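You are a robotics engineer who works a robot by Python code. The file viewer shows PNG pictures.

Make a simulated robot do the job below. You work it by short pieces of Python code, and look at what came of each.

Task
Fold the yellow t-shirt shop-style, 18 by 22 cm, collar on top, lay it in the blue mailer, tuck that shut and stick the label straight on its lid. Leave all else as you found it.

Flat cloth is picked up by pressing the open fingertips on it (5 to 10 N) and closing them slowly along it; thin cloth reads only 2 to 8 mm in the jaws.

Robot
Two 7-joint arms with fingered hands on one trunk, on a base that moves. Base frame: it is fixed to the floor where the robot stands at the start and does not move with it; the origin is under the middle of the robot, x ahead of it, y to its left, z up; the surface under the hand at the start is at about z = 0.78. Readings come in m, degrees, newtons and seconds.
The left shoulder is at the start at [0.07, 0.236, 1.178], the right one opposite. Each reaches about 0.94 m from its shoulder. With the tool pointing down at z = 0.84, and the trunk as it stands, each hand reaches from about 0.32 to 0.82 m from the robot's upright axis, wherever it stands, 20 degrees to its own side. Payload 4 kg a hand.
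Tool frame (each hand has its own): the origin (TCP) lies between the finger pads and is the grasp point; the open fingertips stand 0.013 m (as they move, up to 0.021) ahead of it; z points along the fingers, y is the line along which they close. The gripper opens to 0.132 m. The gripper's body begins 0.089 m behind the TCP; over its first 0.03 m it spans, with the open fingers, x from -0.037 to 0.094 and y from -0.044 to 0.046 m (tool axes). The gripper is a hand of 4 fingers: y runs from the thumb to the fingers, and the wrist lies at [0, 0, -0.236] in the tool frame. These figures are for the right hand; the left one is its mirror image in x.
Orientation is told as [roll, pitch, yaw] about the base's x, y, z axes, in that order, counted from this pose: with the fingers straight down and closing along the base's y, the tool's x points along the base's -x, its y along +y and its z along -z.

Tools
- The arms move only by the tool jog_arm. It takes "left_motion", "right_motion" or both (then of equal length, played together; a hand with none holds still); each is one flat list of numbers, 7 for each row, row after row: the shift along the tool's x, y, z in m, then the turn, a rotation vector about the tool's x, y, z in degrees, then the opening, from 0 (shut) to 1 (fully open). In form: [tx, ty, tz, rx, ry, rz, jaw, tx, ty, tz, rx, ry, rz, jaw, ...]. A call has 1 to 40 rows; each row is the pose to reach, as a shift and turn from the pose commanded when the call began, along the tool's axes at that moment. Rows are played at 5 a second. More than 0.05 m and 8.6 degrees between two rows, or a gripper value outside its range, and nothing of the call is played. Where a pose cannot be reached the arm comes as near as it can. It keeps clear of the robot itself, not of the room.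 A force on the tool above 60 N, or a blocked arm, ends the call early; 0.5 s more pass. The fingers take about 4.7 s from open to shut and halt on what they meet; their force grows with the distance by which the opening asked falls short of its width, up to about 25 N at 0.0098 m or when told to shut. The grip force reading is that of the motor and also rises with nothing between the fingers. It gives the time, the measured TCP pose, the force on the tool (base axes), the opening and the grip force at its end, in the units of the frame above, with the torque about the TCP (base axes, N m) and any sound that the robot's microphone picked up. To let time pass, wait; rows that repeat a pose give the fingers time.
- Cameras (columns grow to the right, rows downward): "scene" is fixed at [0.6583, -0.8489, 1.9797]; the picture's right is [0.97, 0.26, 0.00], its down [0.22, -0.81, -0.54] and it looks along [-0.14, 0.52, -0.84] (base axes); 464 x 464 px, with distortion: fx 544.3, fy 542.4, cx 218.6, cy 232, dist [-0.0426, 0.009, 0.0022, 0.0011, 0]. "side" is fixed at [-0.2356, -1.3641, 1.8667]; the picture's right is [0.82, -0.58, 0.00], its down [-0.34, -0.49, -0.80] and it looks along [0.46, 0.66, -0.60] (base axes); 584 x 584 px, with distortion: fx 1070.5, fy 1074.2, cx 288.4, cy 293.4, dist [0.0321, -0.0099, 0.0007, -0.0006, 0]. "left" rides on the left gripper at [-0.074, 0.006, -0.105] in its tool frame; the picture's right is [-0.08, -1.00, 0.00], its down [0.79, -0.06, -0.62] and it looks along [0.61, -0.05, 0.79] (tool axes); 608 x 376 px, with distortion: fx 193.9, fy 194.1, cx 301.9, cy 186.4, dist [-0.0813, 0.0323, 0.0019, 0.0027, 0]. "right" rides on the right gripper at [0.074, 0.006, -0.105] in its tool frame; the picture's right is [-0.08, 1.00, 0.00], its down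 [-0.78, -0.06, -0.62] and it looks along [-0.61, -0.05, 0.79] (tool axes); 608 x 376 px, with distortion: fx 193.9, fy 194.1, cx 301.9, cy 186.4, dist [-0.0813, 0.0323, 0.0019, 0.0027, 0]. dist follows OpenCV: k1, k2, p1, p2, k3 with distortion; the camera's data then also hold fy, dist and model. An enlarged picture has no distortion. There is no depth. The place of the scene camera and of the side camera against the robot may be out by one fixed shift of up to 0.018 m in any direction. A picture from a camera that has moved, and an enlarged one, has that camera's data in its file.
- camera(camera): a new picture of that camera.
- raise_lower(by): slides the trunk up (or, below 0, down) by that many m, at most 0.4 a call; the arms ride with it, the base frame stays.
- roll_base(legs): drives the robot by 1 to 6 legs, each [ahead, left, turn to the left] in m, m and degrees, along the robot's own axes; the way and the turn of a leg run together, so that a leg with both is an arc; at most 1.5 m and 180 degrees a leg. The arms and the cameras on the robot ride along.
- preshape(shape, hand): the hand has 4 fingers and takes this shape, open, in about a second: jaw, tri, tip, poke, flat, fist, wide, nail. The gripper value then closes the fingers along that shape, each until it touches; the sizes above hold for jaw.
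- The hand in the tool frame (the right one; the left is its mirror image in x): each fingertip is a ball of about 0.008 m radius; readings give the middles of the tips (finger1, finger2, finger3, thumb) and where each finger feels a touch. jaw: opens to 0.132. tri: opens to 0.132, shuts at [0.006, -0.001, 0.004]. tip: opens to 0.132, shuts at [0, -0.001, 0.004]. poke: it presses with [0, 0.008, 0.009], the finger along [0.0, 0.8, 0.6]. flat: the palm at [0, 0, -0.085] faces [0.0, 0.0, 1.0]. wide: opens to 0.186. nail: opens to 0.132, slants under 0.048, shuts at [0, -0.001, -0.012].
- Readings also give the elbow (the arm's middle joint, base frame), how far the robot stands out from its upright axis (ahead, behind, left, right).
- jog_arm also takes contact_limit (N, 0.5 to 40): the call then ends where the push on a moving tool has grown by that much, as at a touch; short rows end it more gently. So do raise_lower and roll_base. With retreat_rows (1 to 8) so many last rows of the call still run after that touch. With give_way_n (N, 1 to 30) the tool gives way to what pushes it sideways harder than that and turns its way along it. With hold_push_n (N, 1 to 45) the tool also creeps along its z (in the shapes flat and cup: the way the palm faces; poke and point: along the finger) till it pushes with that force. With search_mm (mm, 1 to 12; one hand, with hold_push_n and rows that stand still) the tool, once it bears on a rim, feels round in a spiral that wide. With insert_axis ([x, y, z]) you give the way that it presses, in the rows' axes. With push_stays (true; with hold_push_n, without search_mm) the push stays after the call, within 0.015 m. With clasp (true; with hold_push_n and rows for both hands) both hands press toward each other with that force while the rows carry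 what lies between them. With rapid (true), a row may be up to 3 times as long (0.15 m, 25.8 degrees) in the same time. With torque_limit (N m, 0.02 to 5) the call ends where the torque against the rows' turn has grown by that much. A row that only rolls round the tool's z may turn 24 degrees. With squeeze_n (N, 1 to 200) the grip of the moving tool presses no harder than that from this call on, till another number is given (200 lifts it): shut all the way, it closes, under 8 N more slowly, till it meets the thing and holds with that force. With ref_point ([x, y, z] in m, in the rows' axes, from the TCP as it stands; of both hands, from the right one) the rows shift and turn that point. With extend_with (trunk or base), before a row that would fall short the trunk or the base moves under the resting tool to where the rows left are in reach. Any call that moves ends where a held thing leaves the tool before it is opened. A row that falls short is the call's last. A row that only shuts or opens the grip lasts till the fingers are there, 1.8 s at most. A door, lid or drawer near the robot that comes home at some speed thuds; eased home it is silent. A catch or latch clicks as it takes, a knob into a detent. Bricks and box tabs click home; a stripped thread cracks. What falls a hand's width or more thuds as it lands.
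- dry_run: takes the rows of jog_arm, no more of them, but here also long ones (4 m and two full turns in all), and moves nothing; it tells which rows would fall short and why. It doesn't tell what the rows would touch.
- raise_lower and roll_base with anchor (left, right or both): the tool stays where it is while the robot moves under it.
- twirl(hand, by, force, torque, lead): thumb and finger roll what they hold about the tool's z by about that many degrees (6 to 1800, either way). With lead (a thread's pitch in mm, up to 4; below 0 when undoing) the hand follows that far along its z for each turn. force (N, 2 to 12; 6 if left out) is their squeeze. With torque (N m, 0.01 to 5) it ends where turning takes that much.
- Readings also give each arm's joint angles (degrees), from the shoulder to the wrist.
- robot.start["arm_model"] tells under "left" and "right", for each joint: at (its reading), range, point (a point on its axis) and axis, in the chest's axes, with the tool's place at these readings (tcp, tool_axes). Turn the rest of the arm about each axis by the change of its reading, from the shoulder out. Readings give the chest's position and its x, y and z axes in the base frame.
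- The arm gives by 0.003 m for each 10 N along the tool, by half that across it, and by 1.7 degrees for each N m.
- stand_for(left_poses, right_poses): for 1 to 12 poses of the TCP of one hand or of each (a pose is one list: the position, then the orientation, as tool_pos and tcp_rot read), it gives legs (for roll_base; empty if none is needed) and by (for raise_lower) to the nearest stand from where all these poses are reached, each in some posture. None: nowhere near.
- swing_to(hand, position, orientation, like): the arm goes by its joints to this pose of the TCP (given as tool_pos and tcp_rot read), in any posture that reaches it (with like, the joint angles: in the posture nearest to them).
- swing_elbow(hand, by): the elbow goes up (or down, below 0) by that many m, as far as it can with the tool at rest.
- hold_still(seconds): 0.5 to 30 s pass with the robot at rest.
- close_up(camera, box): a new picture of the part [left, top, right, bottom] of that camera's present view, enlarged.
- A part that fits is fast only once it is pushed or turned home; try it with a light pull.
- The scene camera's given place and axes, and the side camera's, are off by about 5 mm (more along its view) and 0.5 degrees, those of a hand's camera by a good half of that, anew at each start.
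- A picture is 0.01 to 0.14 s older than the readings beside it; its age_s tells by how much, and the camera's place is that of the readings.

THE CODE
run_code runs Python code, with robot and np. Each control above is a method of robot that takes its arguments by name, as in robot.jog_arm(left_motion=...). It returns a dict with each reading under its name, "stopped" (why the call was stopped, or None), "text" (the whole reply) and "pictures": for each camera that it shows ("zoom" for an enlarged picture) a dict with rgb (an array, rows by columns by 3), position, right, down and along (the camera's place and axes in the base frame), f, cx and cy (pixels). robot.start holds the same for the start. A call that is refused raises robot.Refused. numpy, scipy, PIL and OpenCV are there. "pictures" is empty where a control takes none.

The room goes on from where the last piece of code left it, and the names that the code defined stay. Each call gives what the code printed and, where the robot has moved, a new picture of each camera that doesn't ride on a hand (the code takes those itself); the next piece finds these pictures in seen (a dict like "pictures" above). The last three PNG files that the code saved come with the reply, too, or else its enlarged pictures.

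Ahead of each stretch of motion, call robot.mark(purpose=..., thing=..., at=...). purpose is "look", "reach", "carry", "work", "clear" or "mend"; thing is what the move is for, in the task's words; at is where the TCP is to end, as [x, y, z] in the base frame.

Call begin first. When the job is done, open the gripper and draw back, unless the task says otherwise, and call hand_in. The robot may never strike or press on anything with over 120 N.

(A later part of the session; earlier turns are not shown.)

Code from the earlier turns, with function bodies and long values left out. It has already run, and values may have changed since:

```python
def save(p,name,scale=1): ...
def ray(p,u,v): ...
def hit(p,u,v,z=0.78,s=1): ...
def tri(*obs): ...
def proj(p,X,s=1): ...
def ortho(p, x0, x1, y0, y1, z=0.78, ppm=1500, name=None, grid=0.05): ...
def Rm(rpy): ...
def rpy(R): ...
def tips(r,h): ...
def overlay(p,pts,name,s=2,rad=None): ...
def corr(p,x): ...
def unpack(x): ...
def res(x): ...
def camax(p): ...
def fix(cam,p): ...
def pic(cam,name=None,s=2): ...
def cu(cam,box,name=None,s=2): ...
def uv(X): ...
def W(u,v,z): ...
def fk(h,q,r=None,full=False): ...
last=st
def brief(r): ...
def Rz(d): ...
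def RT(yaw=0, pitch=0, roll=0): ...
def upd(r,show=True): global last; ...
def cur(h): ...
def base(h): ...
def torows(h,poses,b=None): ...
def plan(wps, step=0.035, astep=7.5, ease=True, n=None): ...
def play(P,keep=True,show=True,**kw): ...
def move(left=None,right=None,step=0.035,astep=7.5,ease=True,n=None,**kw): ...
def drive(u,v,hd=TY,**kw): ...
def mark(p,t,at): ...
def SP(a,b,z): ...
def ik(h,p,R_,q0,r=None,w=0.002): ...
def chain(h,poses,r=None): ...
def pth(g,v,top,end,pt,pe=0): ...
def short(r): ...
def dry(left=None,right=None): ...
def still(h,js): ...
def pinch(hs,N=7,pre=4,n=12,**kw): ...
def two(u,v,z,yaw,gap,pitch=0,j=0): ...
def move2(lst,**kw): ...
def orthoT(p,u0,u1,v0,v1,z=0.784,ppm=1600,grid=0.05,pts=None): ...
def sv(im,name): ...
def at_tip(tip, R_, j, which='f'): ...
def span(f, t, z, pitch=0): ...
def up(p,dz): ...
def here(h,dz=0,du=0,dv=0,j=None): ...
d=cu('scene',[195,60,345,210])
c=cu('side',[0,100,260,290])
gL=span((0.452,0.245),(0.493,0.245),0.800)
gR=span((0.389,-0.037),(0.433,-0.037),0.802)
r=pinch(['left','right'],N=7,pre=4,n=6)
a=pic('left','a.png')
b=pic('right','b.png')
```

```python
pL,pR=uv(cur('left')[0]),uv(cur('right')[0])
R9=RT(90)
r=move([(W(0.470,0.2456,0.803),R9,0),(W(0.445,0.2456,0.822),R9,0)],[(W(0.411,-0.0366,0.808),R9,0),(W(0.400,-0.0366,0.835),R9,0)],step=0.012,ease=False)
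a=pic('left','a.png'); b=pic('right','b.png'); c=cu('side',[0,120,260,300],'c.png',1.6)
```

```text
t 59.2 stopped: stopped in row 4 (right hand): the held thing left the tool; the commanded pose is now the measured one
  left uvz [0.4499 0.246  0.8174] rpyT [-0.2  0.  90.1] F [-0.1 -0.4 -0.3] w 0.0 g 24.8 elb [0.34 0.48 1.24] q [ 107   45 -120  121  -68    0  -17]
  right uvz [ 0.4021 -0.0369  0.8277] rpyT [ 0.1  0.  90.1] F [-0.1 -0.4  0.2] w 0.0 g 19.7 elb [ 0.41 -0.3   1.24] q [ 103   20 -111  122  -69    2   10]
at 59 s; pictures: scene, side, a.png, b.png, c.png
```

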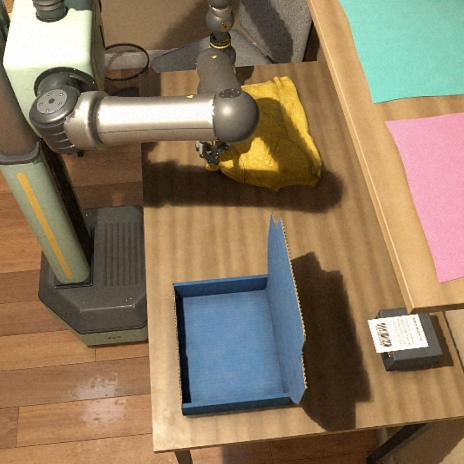

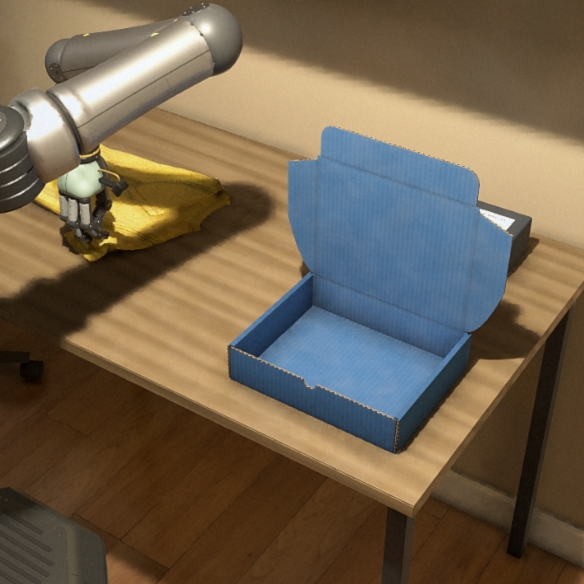

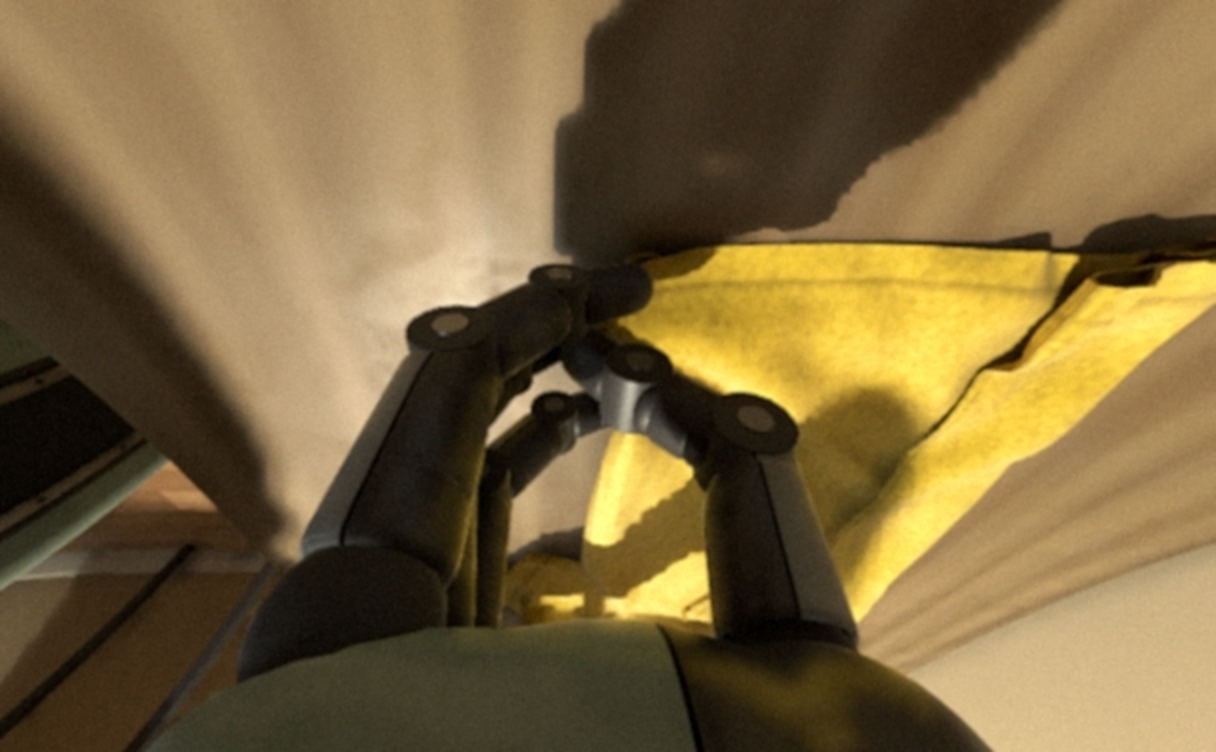

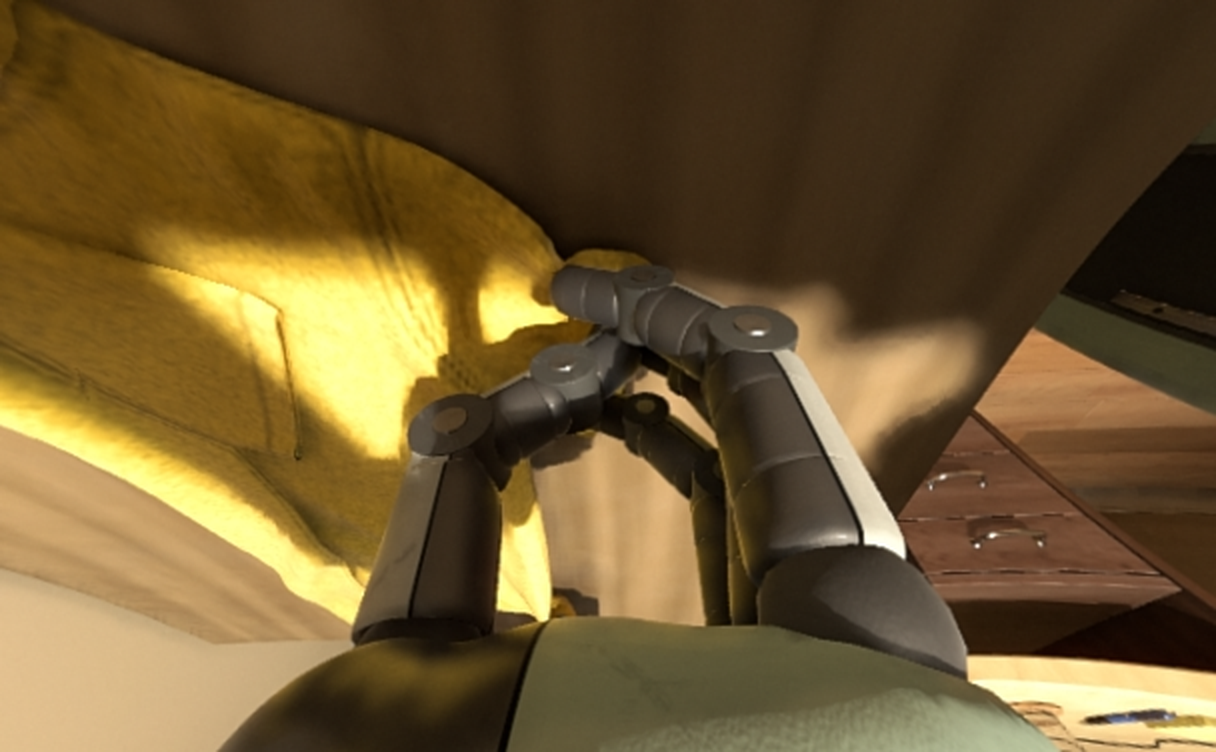

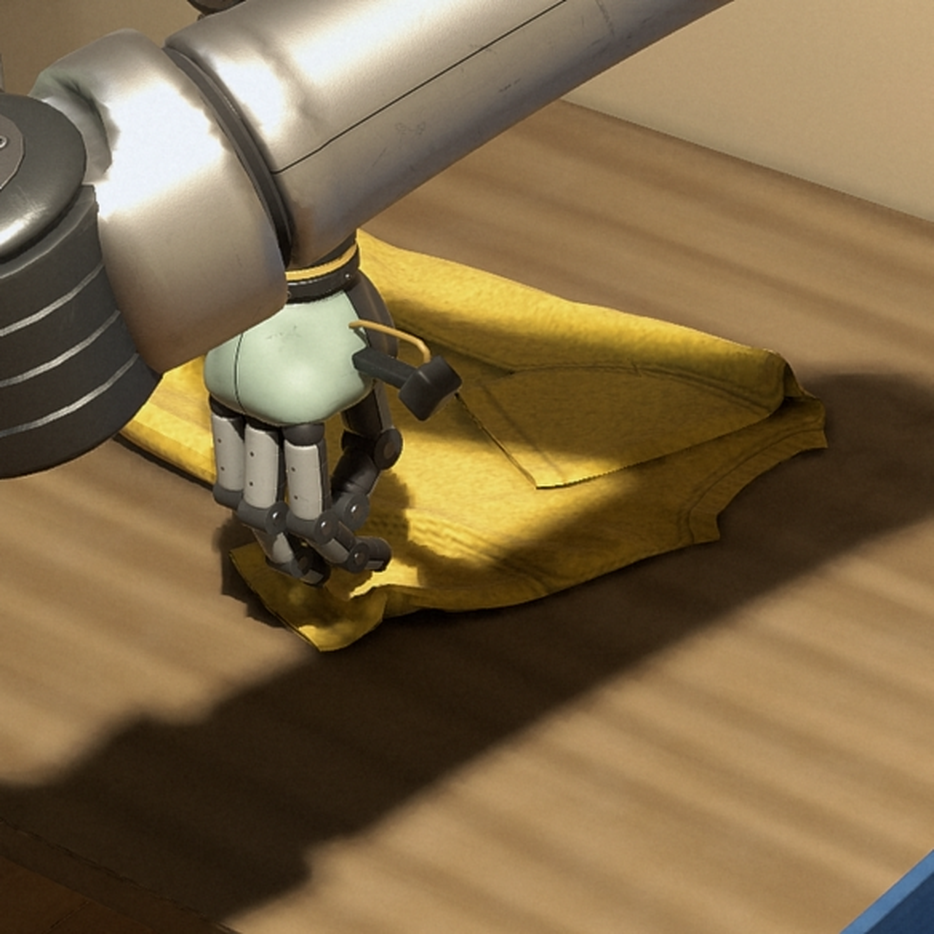

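```python
print(r['left_fingertips'],r['right_fingertips'])
e1=cu('left',[240,100,380,230],'a.png',1.8)
e2=cu('right',[240,100,380,230],'b.png',1.8)
d=cu('scene',[180,60,330,210],'d.png')
```

```text
[[-0.0227, -0.005, 0.0005], [-0.0001, 0.0146, 0.0073], [0.023, -0.004, 0.0007], [-0.0004, 0.004, -0.0028]] [[0.0232, -0.0054, -0.0005], [-0.0003, 0.0117, 0.0069], [-0.023, -0.0061, -0.0009], [-0.0001, 0.0028, -0.0017]]
at 59 s; pictures: a.png, b.png, d.png
```

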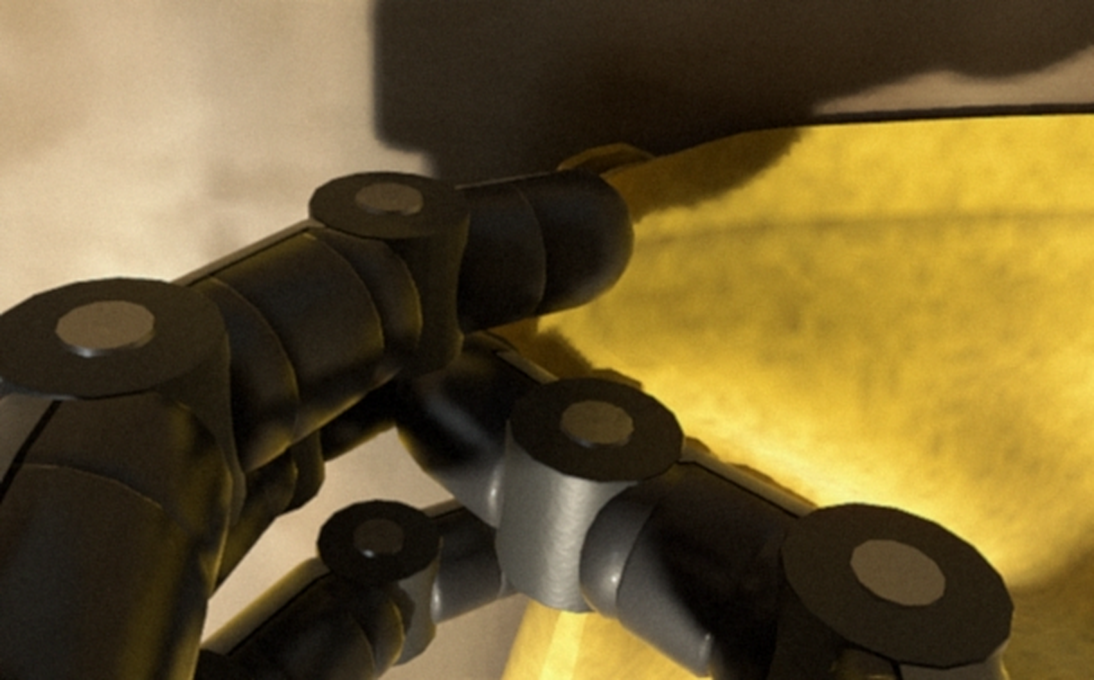

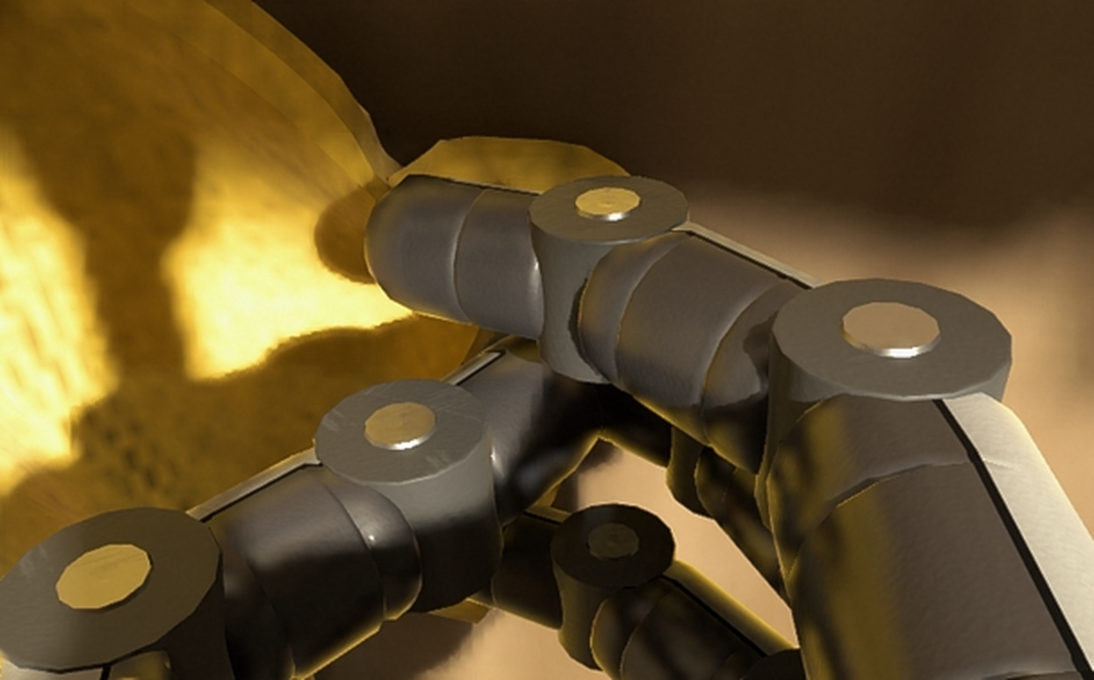

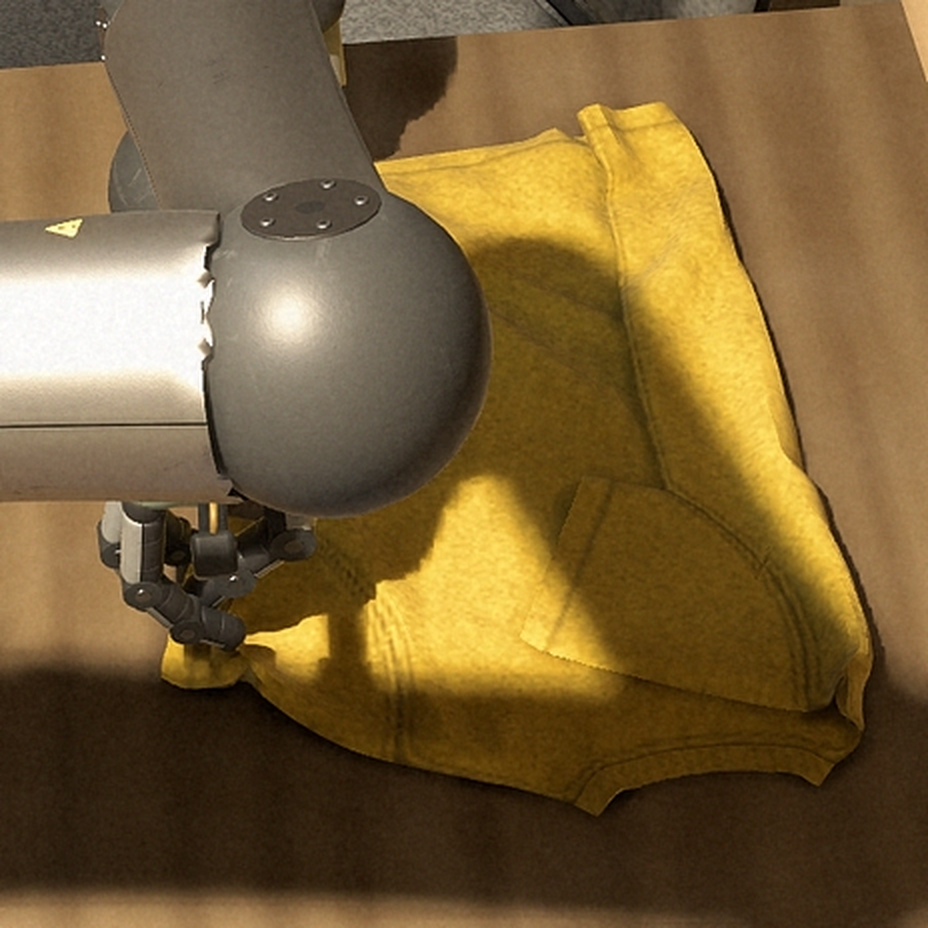

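```python
mark('mend','yellow t-shirt',W(0.415,-0.03,0.80))
r=move([(W(0.475,0.243,0.826),R9,0.38)],[(W(0.412,-0.032,0.830),R9,0.38)],n=7,ease=False)
a=pic('left','a.png'); b=pic('right','c.png')
sv(np.hstack([orthoT(a,0.33,0.60,0.06,0.34,pts=tips(last,'left')),orthoT(b,0.33,0.60,-0.2,0.06,pts=tips(last,'right'))]),'b.png')
```

```text
t 61.2 stopped: None
  left uvz [0.4749 0.2427 0.8257] rpyT [-0.1 -0.  90.1] F [-0.3  0.  -0.3] w 0.0335 g 0.0 elb [0.35 0.47 1.24] q [ 107   43 -119  116  -69    3  -19]
  right uvz [ 0.4122 -0.0324  0.8296] rpyT [ 0.2  0.  90.2] F [-0.1  0.1  0. ] w 0.0429 g 0.0 elb [ 0.41 -0.3   1.24] q [ 103   19 -111  120  -70    3    9]
at 62 s; pictures: scene, side, a.png, c.png, b.png
```

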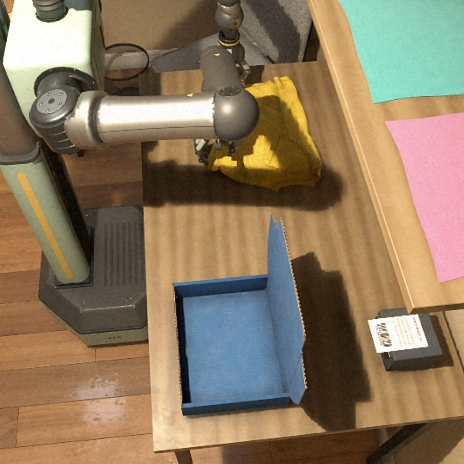

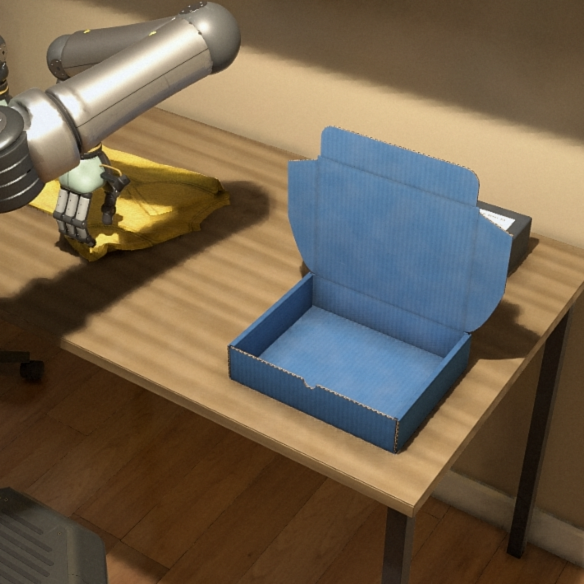

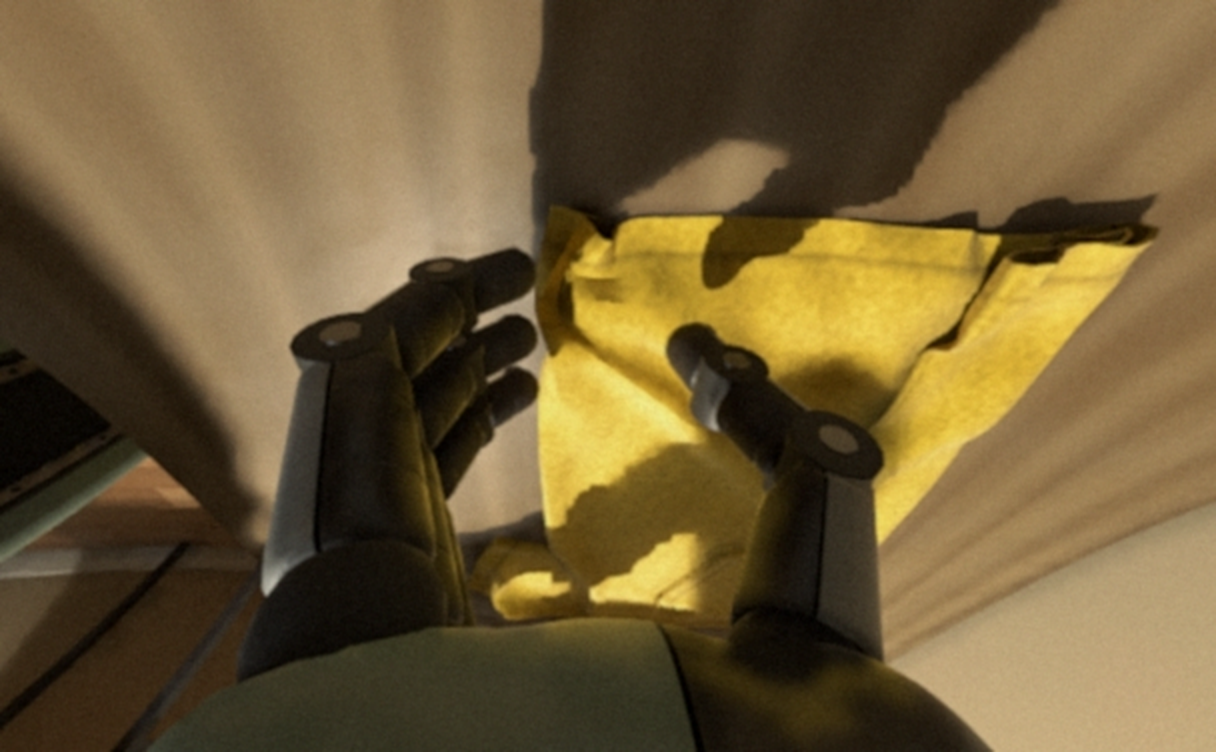

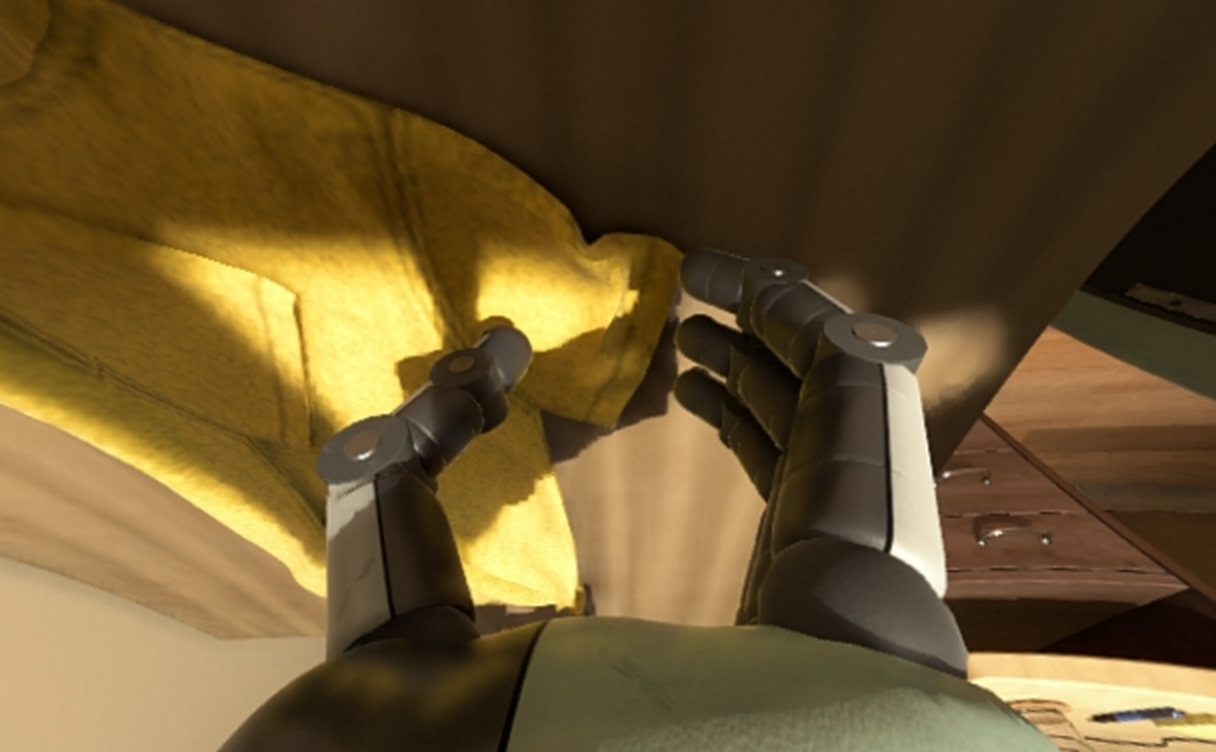

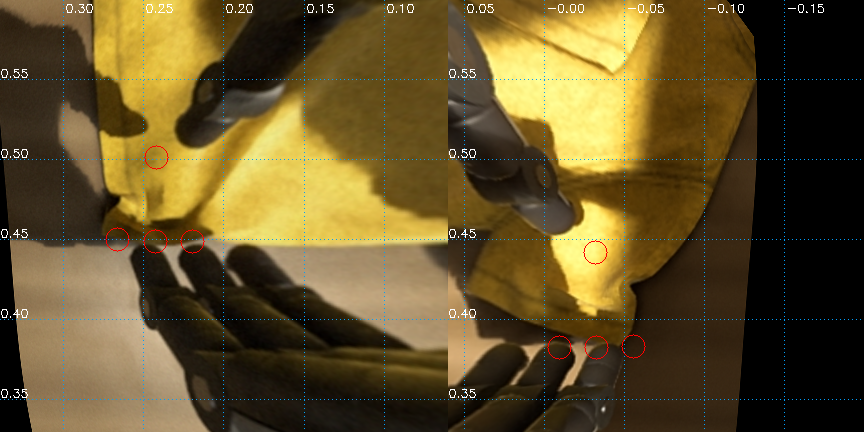

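```python
gL=span((0.444,0.243),(0.493,0.243),0.800); gR=span((0.396,-0.027),(0.459,-0.027),0.802)
print(gL[2],gR[2])
r=move([gL],[gR],step=0.012,ease=False)
r=pinch(['left','right'],N=6,pre=4,n=9,squeeze_n=12)
a=pic('left','a.png'); b=pic('right','b.png')
print(r['left_fingertips'],r['right_fingertips'])
```

```text
0.23484848484848475 0.3409090909090909
t 62.6 stopped: None
  left uvz [0.4677 0.2426 0.7993] rpyT [-0.1 -0.  90.1] F [-0.   0.2  0.4] w 0.0329 g 12.2 elb [0.35 0.47 1.23] q [ 104   43 -120  116  -67    0  -19]
  right uvz [ 0.4265 -0.0275  0.8017] rpyT [ 0.2  0.1 90.1] F [0.  0.1 0. ] w 0.0448 g 0.1 elb [ 0.42 -0.29  1.22] q [ 100   17 -113  115  -68    0    6]
t 68.3 stopped: None
  left uvz [0.4681 0.2427 0.7913] rpyT [-0.2  0.  90.1] F [-0.7 -0.4  5.4] w 0.0092 g 11.6 elb [0.35 0.47 1.22] q [ 102   43 -120  116  -66   -1  -20]
  right uvz [ 0.4264 -0.0272  0.7943] rpyT [ 0.1 -0.1 90.2] F [-1.1  0.3  7. ] w 0.0073 g 12.3 elb [ 0.42 -0.29  1.22] q [  99   17 -113  114  -68    0    5]
[[-0.023, 0.0083, 0.0029], [-0.0003, 0.0123, 0.0048], [0.0225, 0.0086, 0.0033], [0.0, -0.0073, 0.001]] [[0.0229, 0.0063, 0.0035], [0.0003, 0.0126, 0.0041], [-0.0225, 0.0076, 0.0023], [-0.0004, -0.0071, 0.0013]]
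at 68 s; pictures: scene, side, a.png, b.png
```

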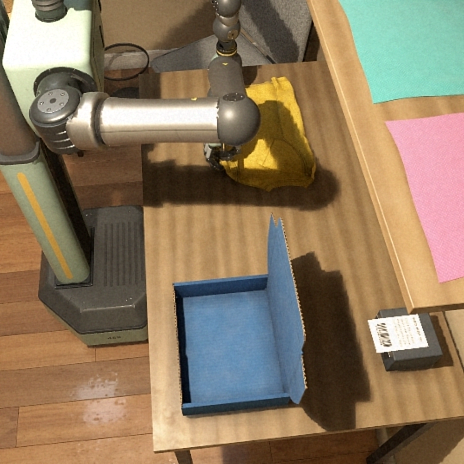

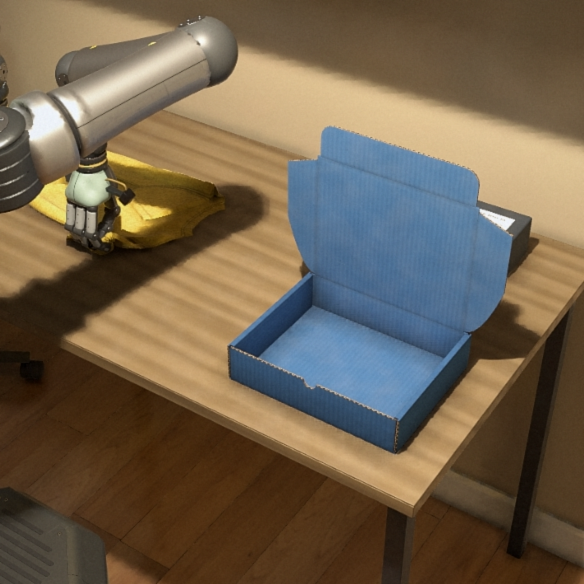

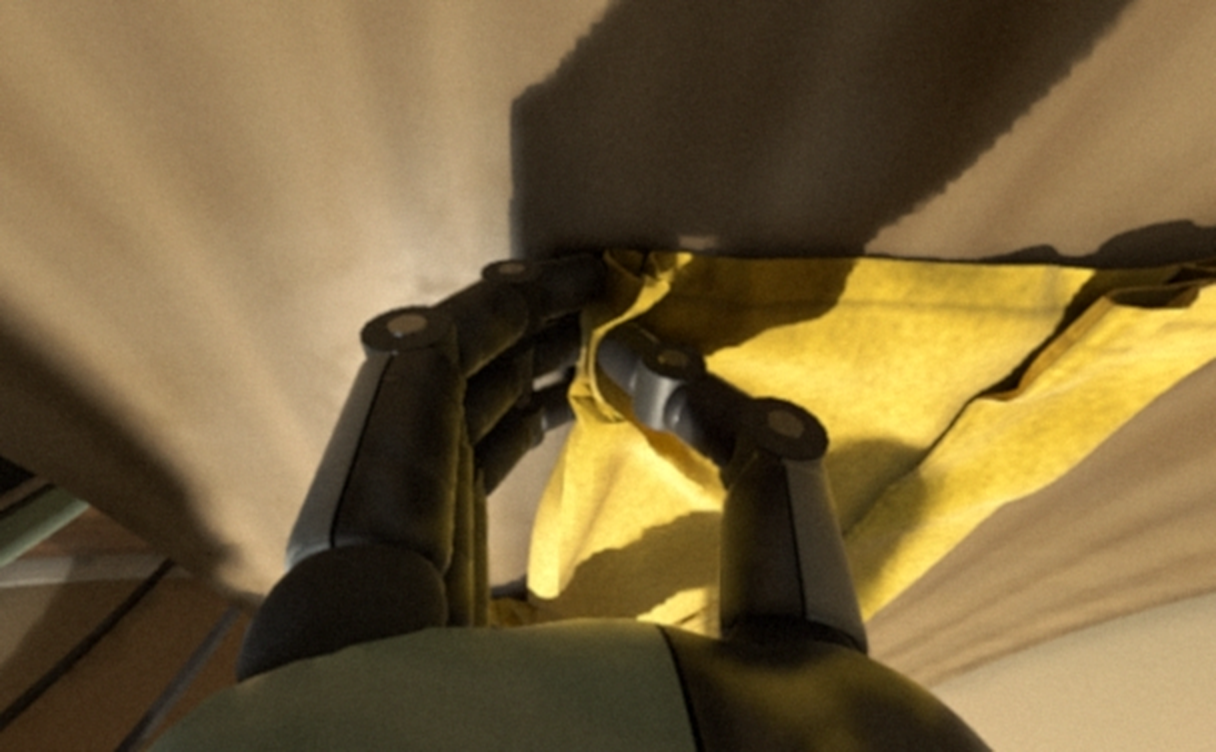

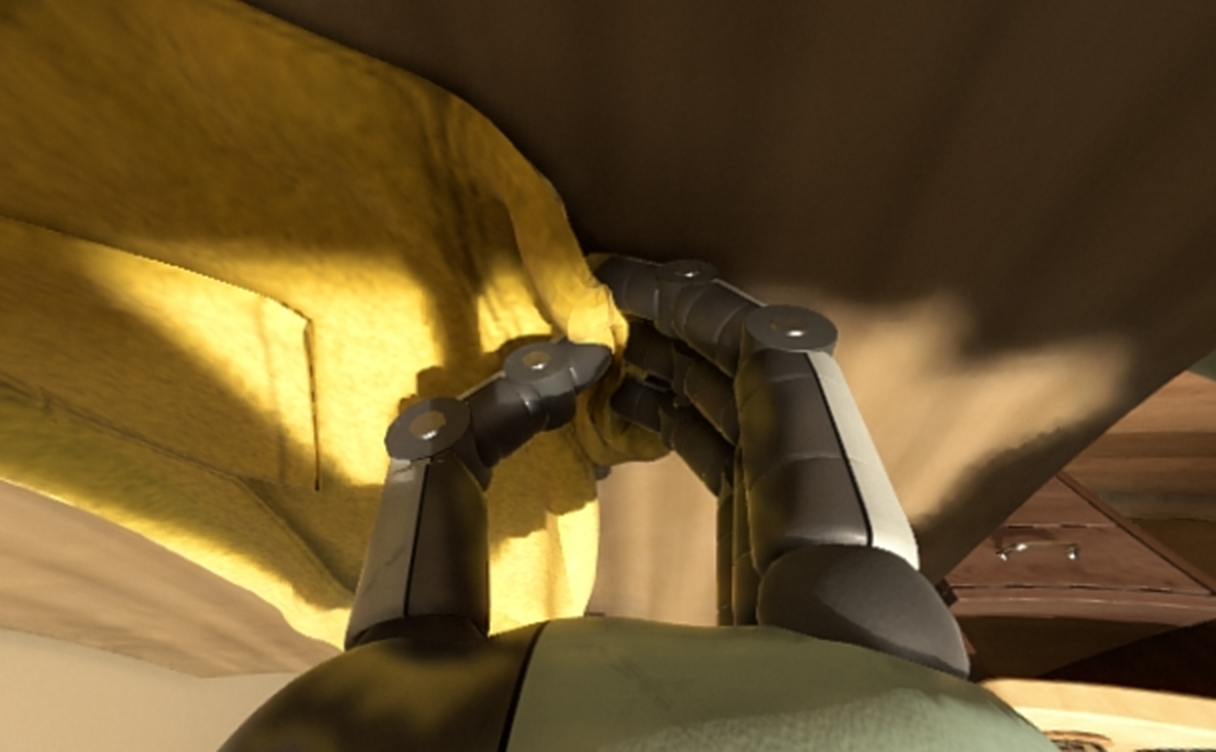

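```python
d0=cu('scene',[180,60,330,210])
mark('work','yellow t-shirt',W(0.405,-0.027,0.885))
r=move([(W(0.462,0.2427,0.803),R9,0),(W(0.43,0.2427,0.826),R9,0),(W(0.405,0.2427,0.845),R9,0)],
       [(W(0.424,-0.027,0.808),R9,0),(W(0.405,-0.027,0.848),R9,0),(W(0.395,-0.027,0.885),R9,0)],step=0.018)
a=pic('left','a.png'); b=pic('right','c.png'); d=cu('scene',[170,60,320,210]); c=cu('side',[0,100,260,290])
sv(np.vstack([orthoT(d0,0.36,0.72,-0.2,0.34),orthoT(d,0.33,0.68,-0.2,0.34),np.hstack([orthoT(a,0.33,0.68,0.06,0.34),orthoT(b,0.33,0.68,-0.2,0.06)])]),'b.png')
```

```text
t 70.5 stopped: None
  left uvz [0.4047 0.2431 0.8424] rpyT [ 0.4  0.  90.1] F [-0.2 -0.2 -0.5] w 0.0049 g 12.1 elb [0.32 0.5  1.24] q [ 109   49 -117  131  -72    1  -10]
  right uvz [ 0.395  -0.0273  0.8819] rpyT [ 0.   0.  89.8] F [ 0.1  0.4 -0.3] w 0.0024 g 12.2 elb [ 0.4  -0.3   1.29] q [ 111   19 -108  125  -70   10   15]
at 71 s; pictures: scene, side, a.png, c.png, b.png
```

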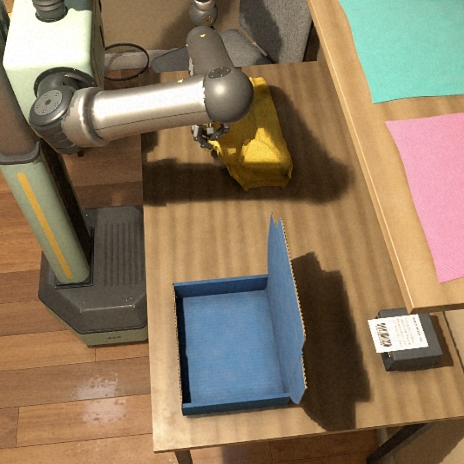

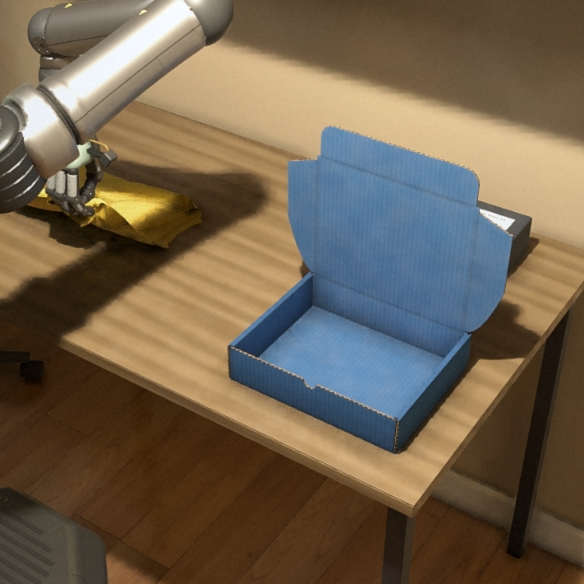

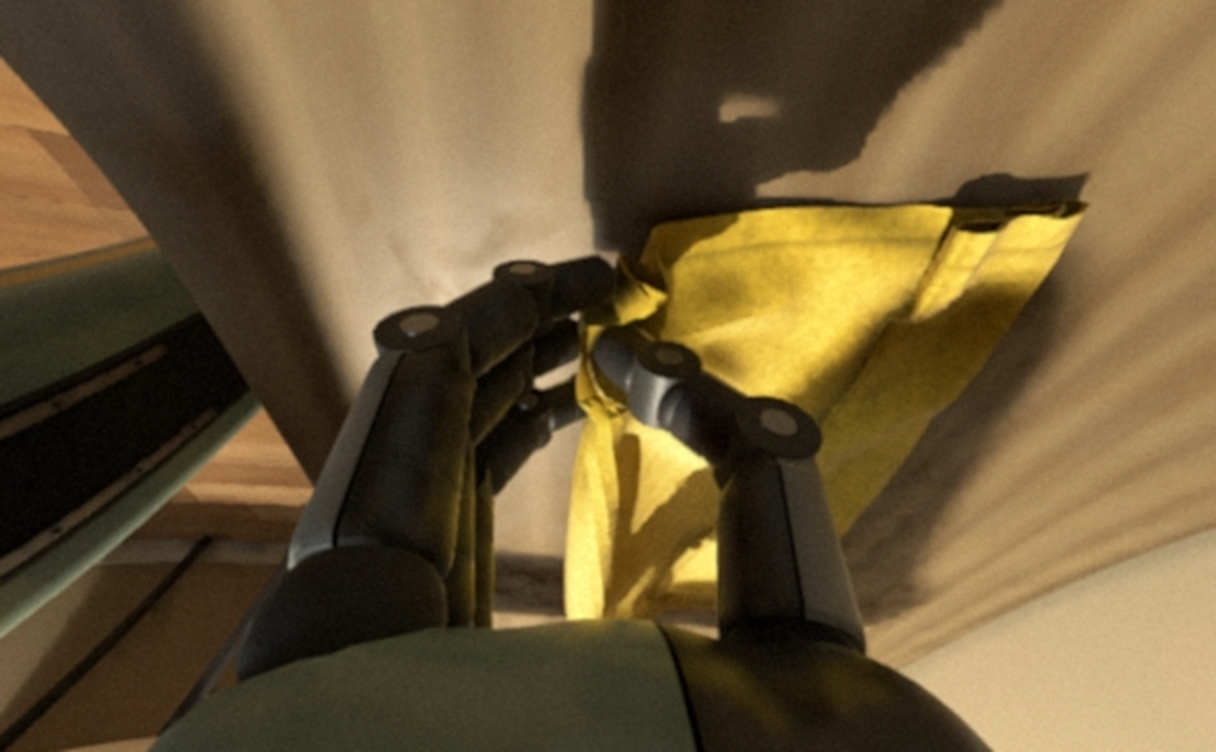

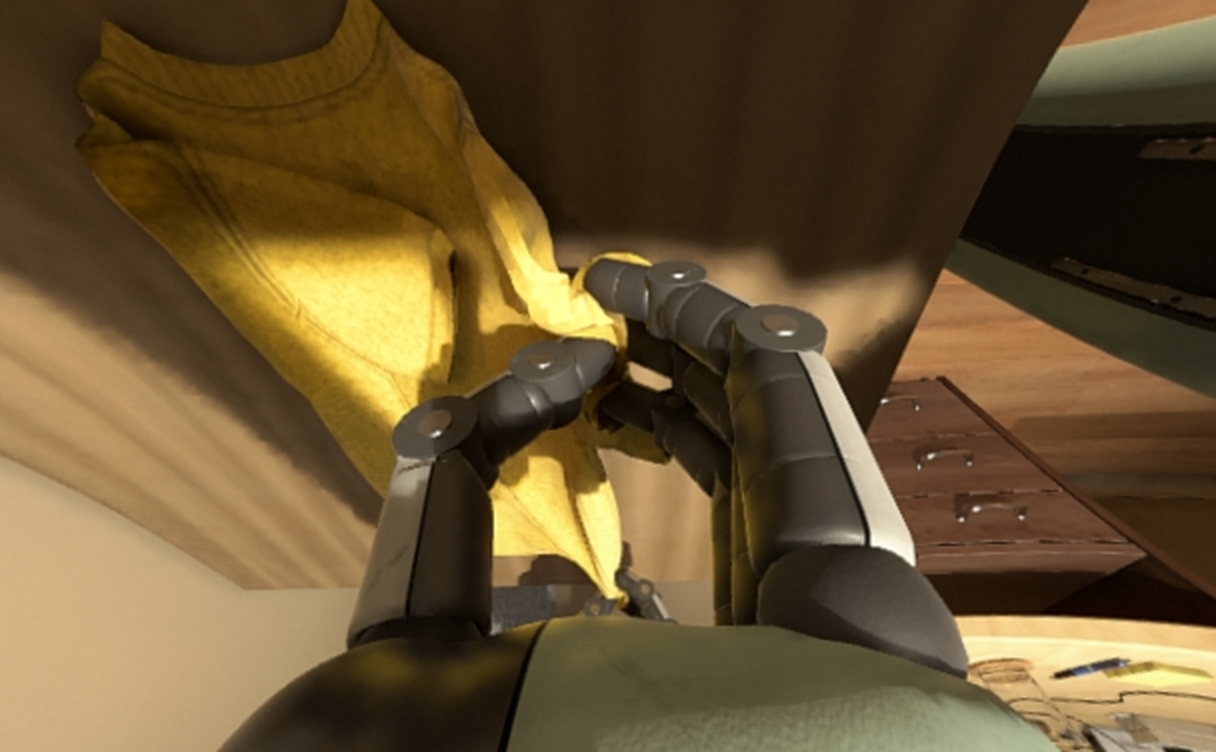

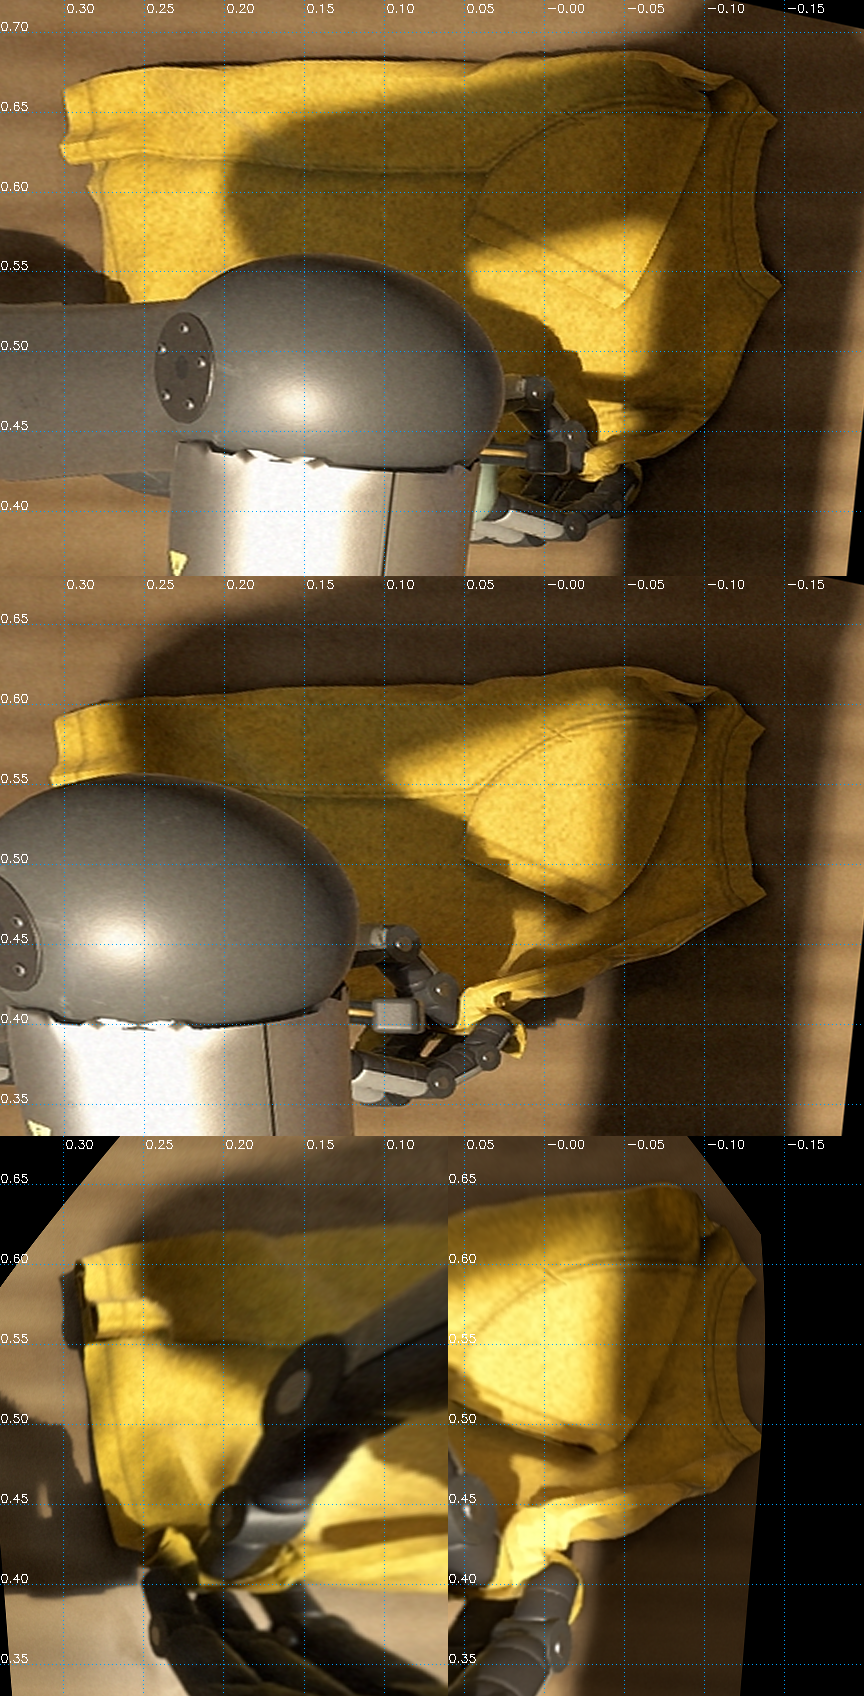

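```python
pl_=[(W(0.422,0.2435,0.836),RT(90,7),0),(W(0.440,0.244,0.820),RT(90,15),0),(W(0.450,0.244,0.808),RT(90,20),0)]
pr_=[(W(0.445,-0.026,0.870),RT(90,7),0),(W(0.488,-0.025,0.838),RT(90,15),0),(W(0.511,-0.025,0.815),RT(90,20),0)]
d=dry(pl_,pr_)
mark('work','yellow t-shirt',pr_[-1][0])
if 'every row' in d['text']: r=move(pl_,pr_,step=0.018)
a=pic('left','a.png'); b=pic('right','c.png'); d=cu('scene',[170,60,320,210]); c=cu('side',[0,100,260,290])
sv(np.vstack([orthoT(d,0.36,0.66,-0.2,0.34),orthoT(c,0.36,0.66,-0.2,0.34),np.hstack([orthoT(a,0.36,0.66,0.06,0.34),orthoT(b,0.36,0.66,-0.2,0.06)])]),'b.png')
```

```text
every row is in reach
t 73.5 stopped: None
  left uvz [0.4495 0.2441 0.8056] rpyT [20.1 -0.2 89.9] F [-1.2 -0.3 -0.2] w 0.0024 g 11.8 elb [0.38 0.44 1.22] q [ 102   35 -121  101  -74   23  -28]
  right uvz [ 0.511  -0.0247  0.8129] rpyT [19.6  0.  89.8] F [-0.5  0.7 -1. ] w 0.0024 g 12.3 elb [ 0.42 -0.22  1.22] q [ 101    6 -121   76  -71   35  -22]
at 74 s; pictures: scene, side, a.png, c.png, b.png
```

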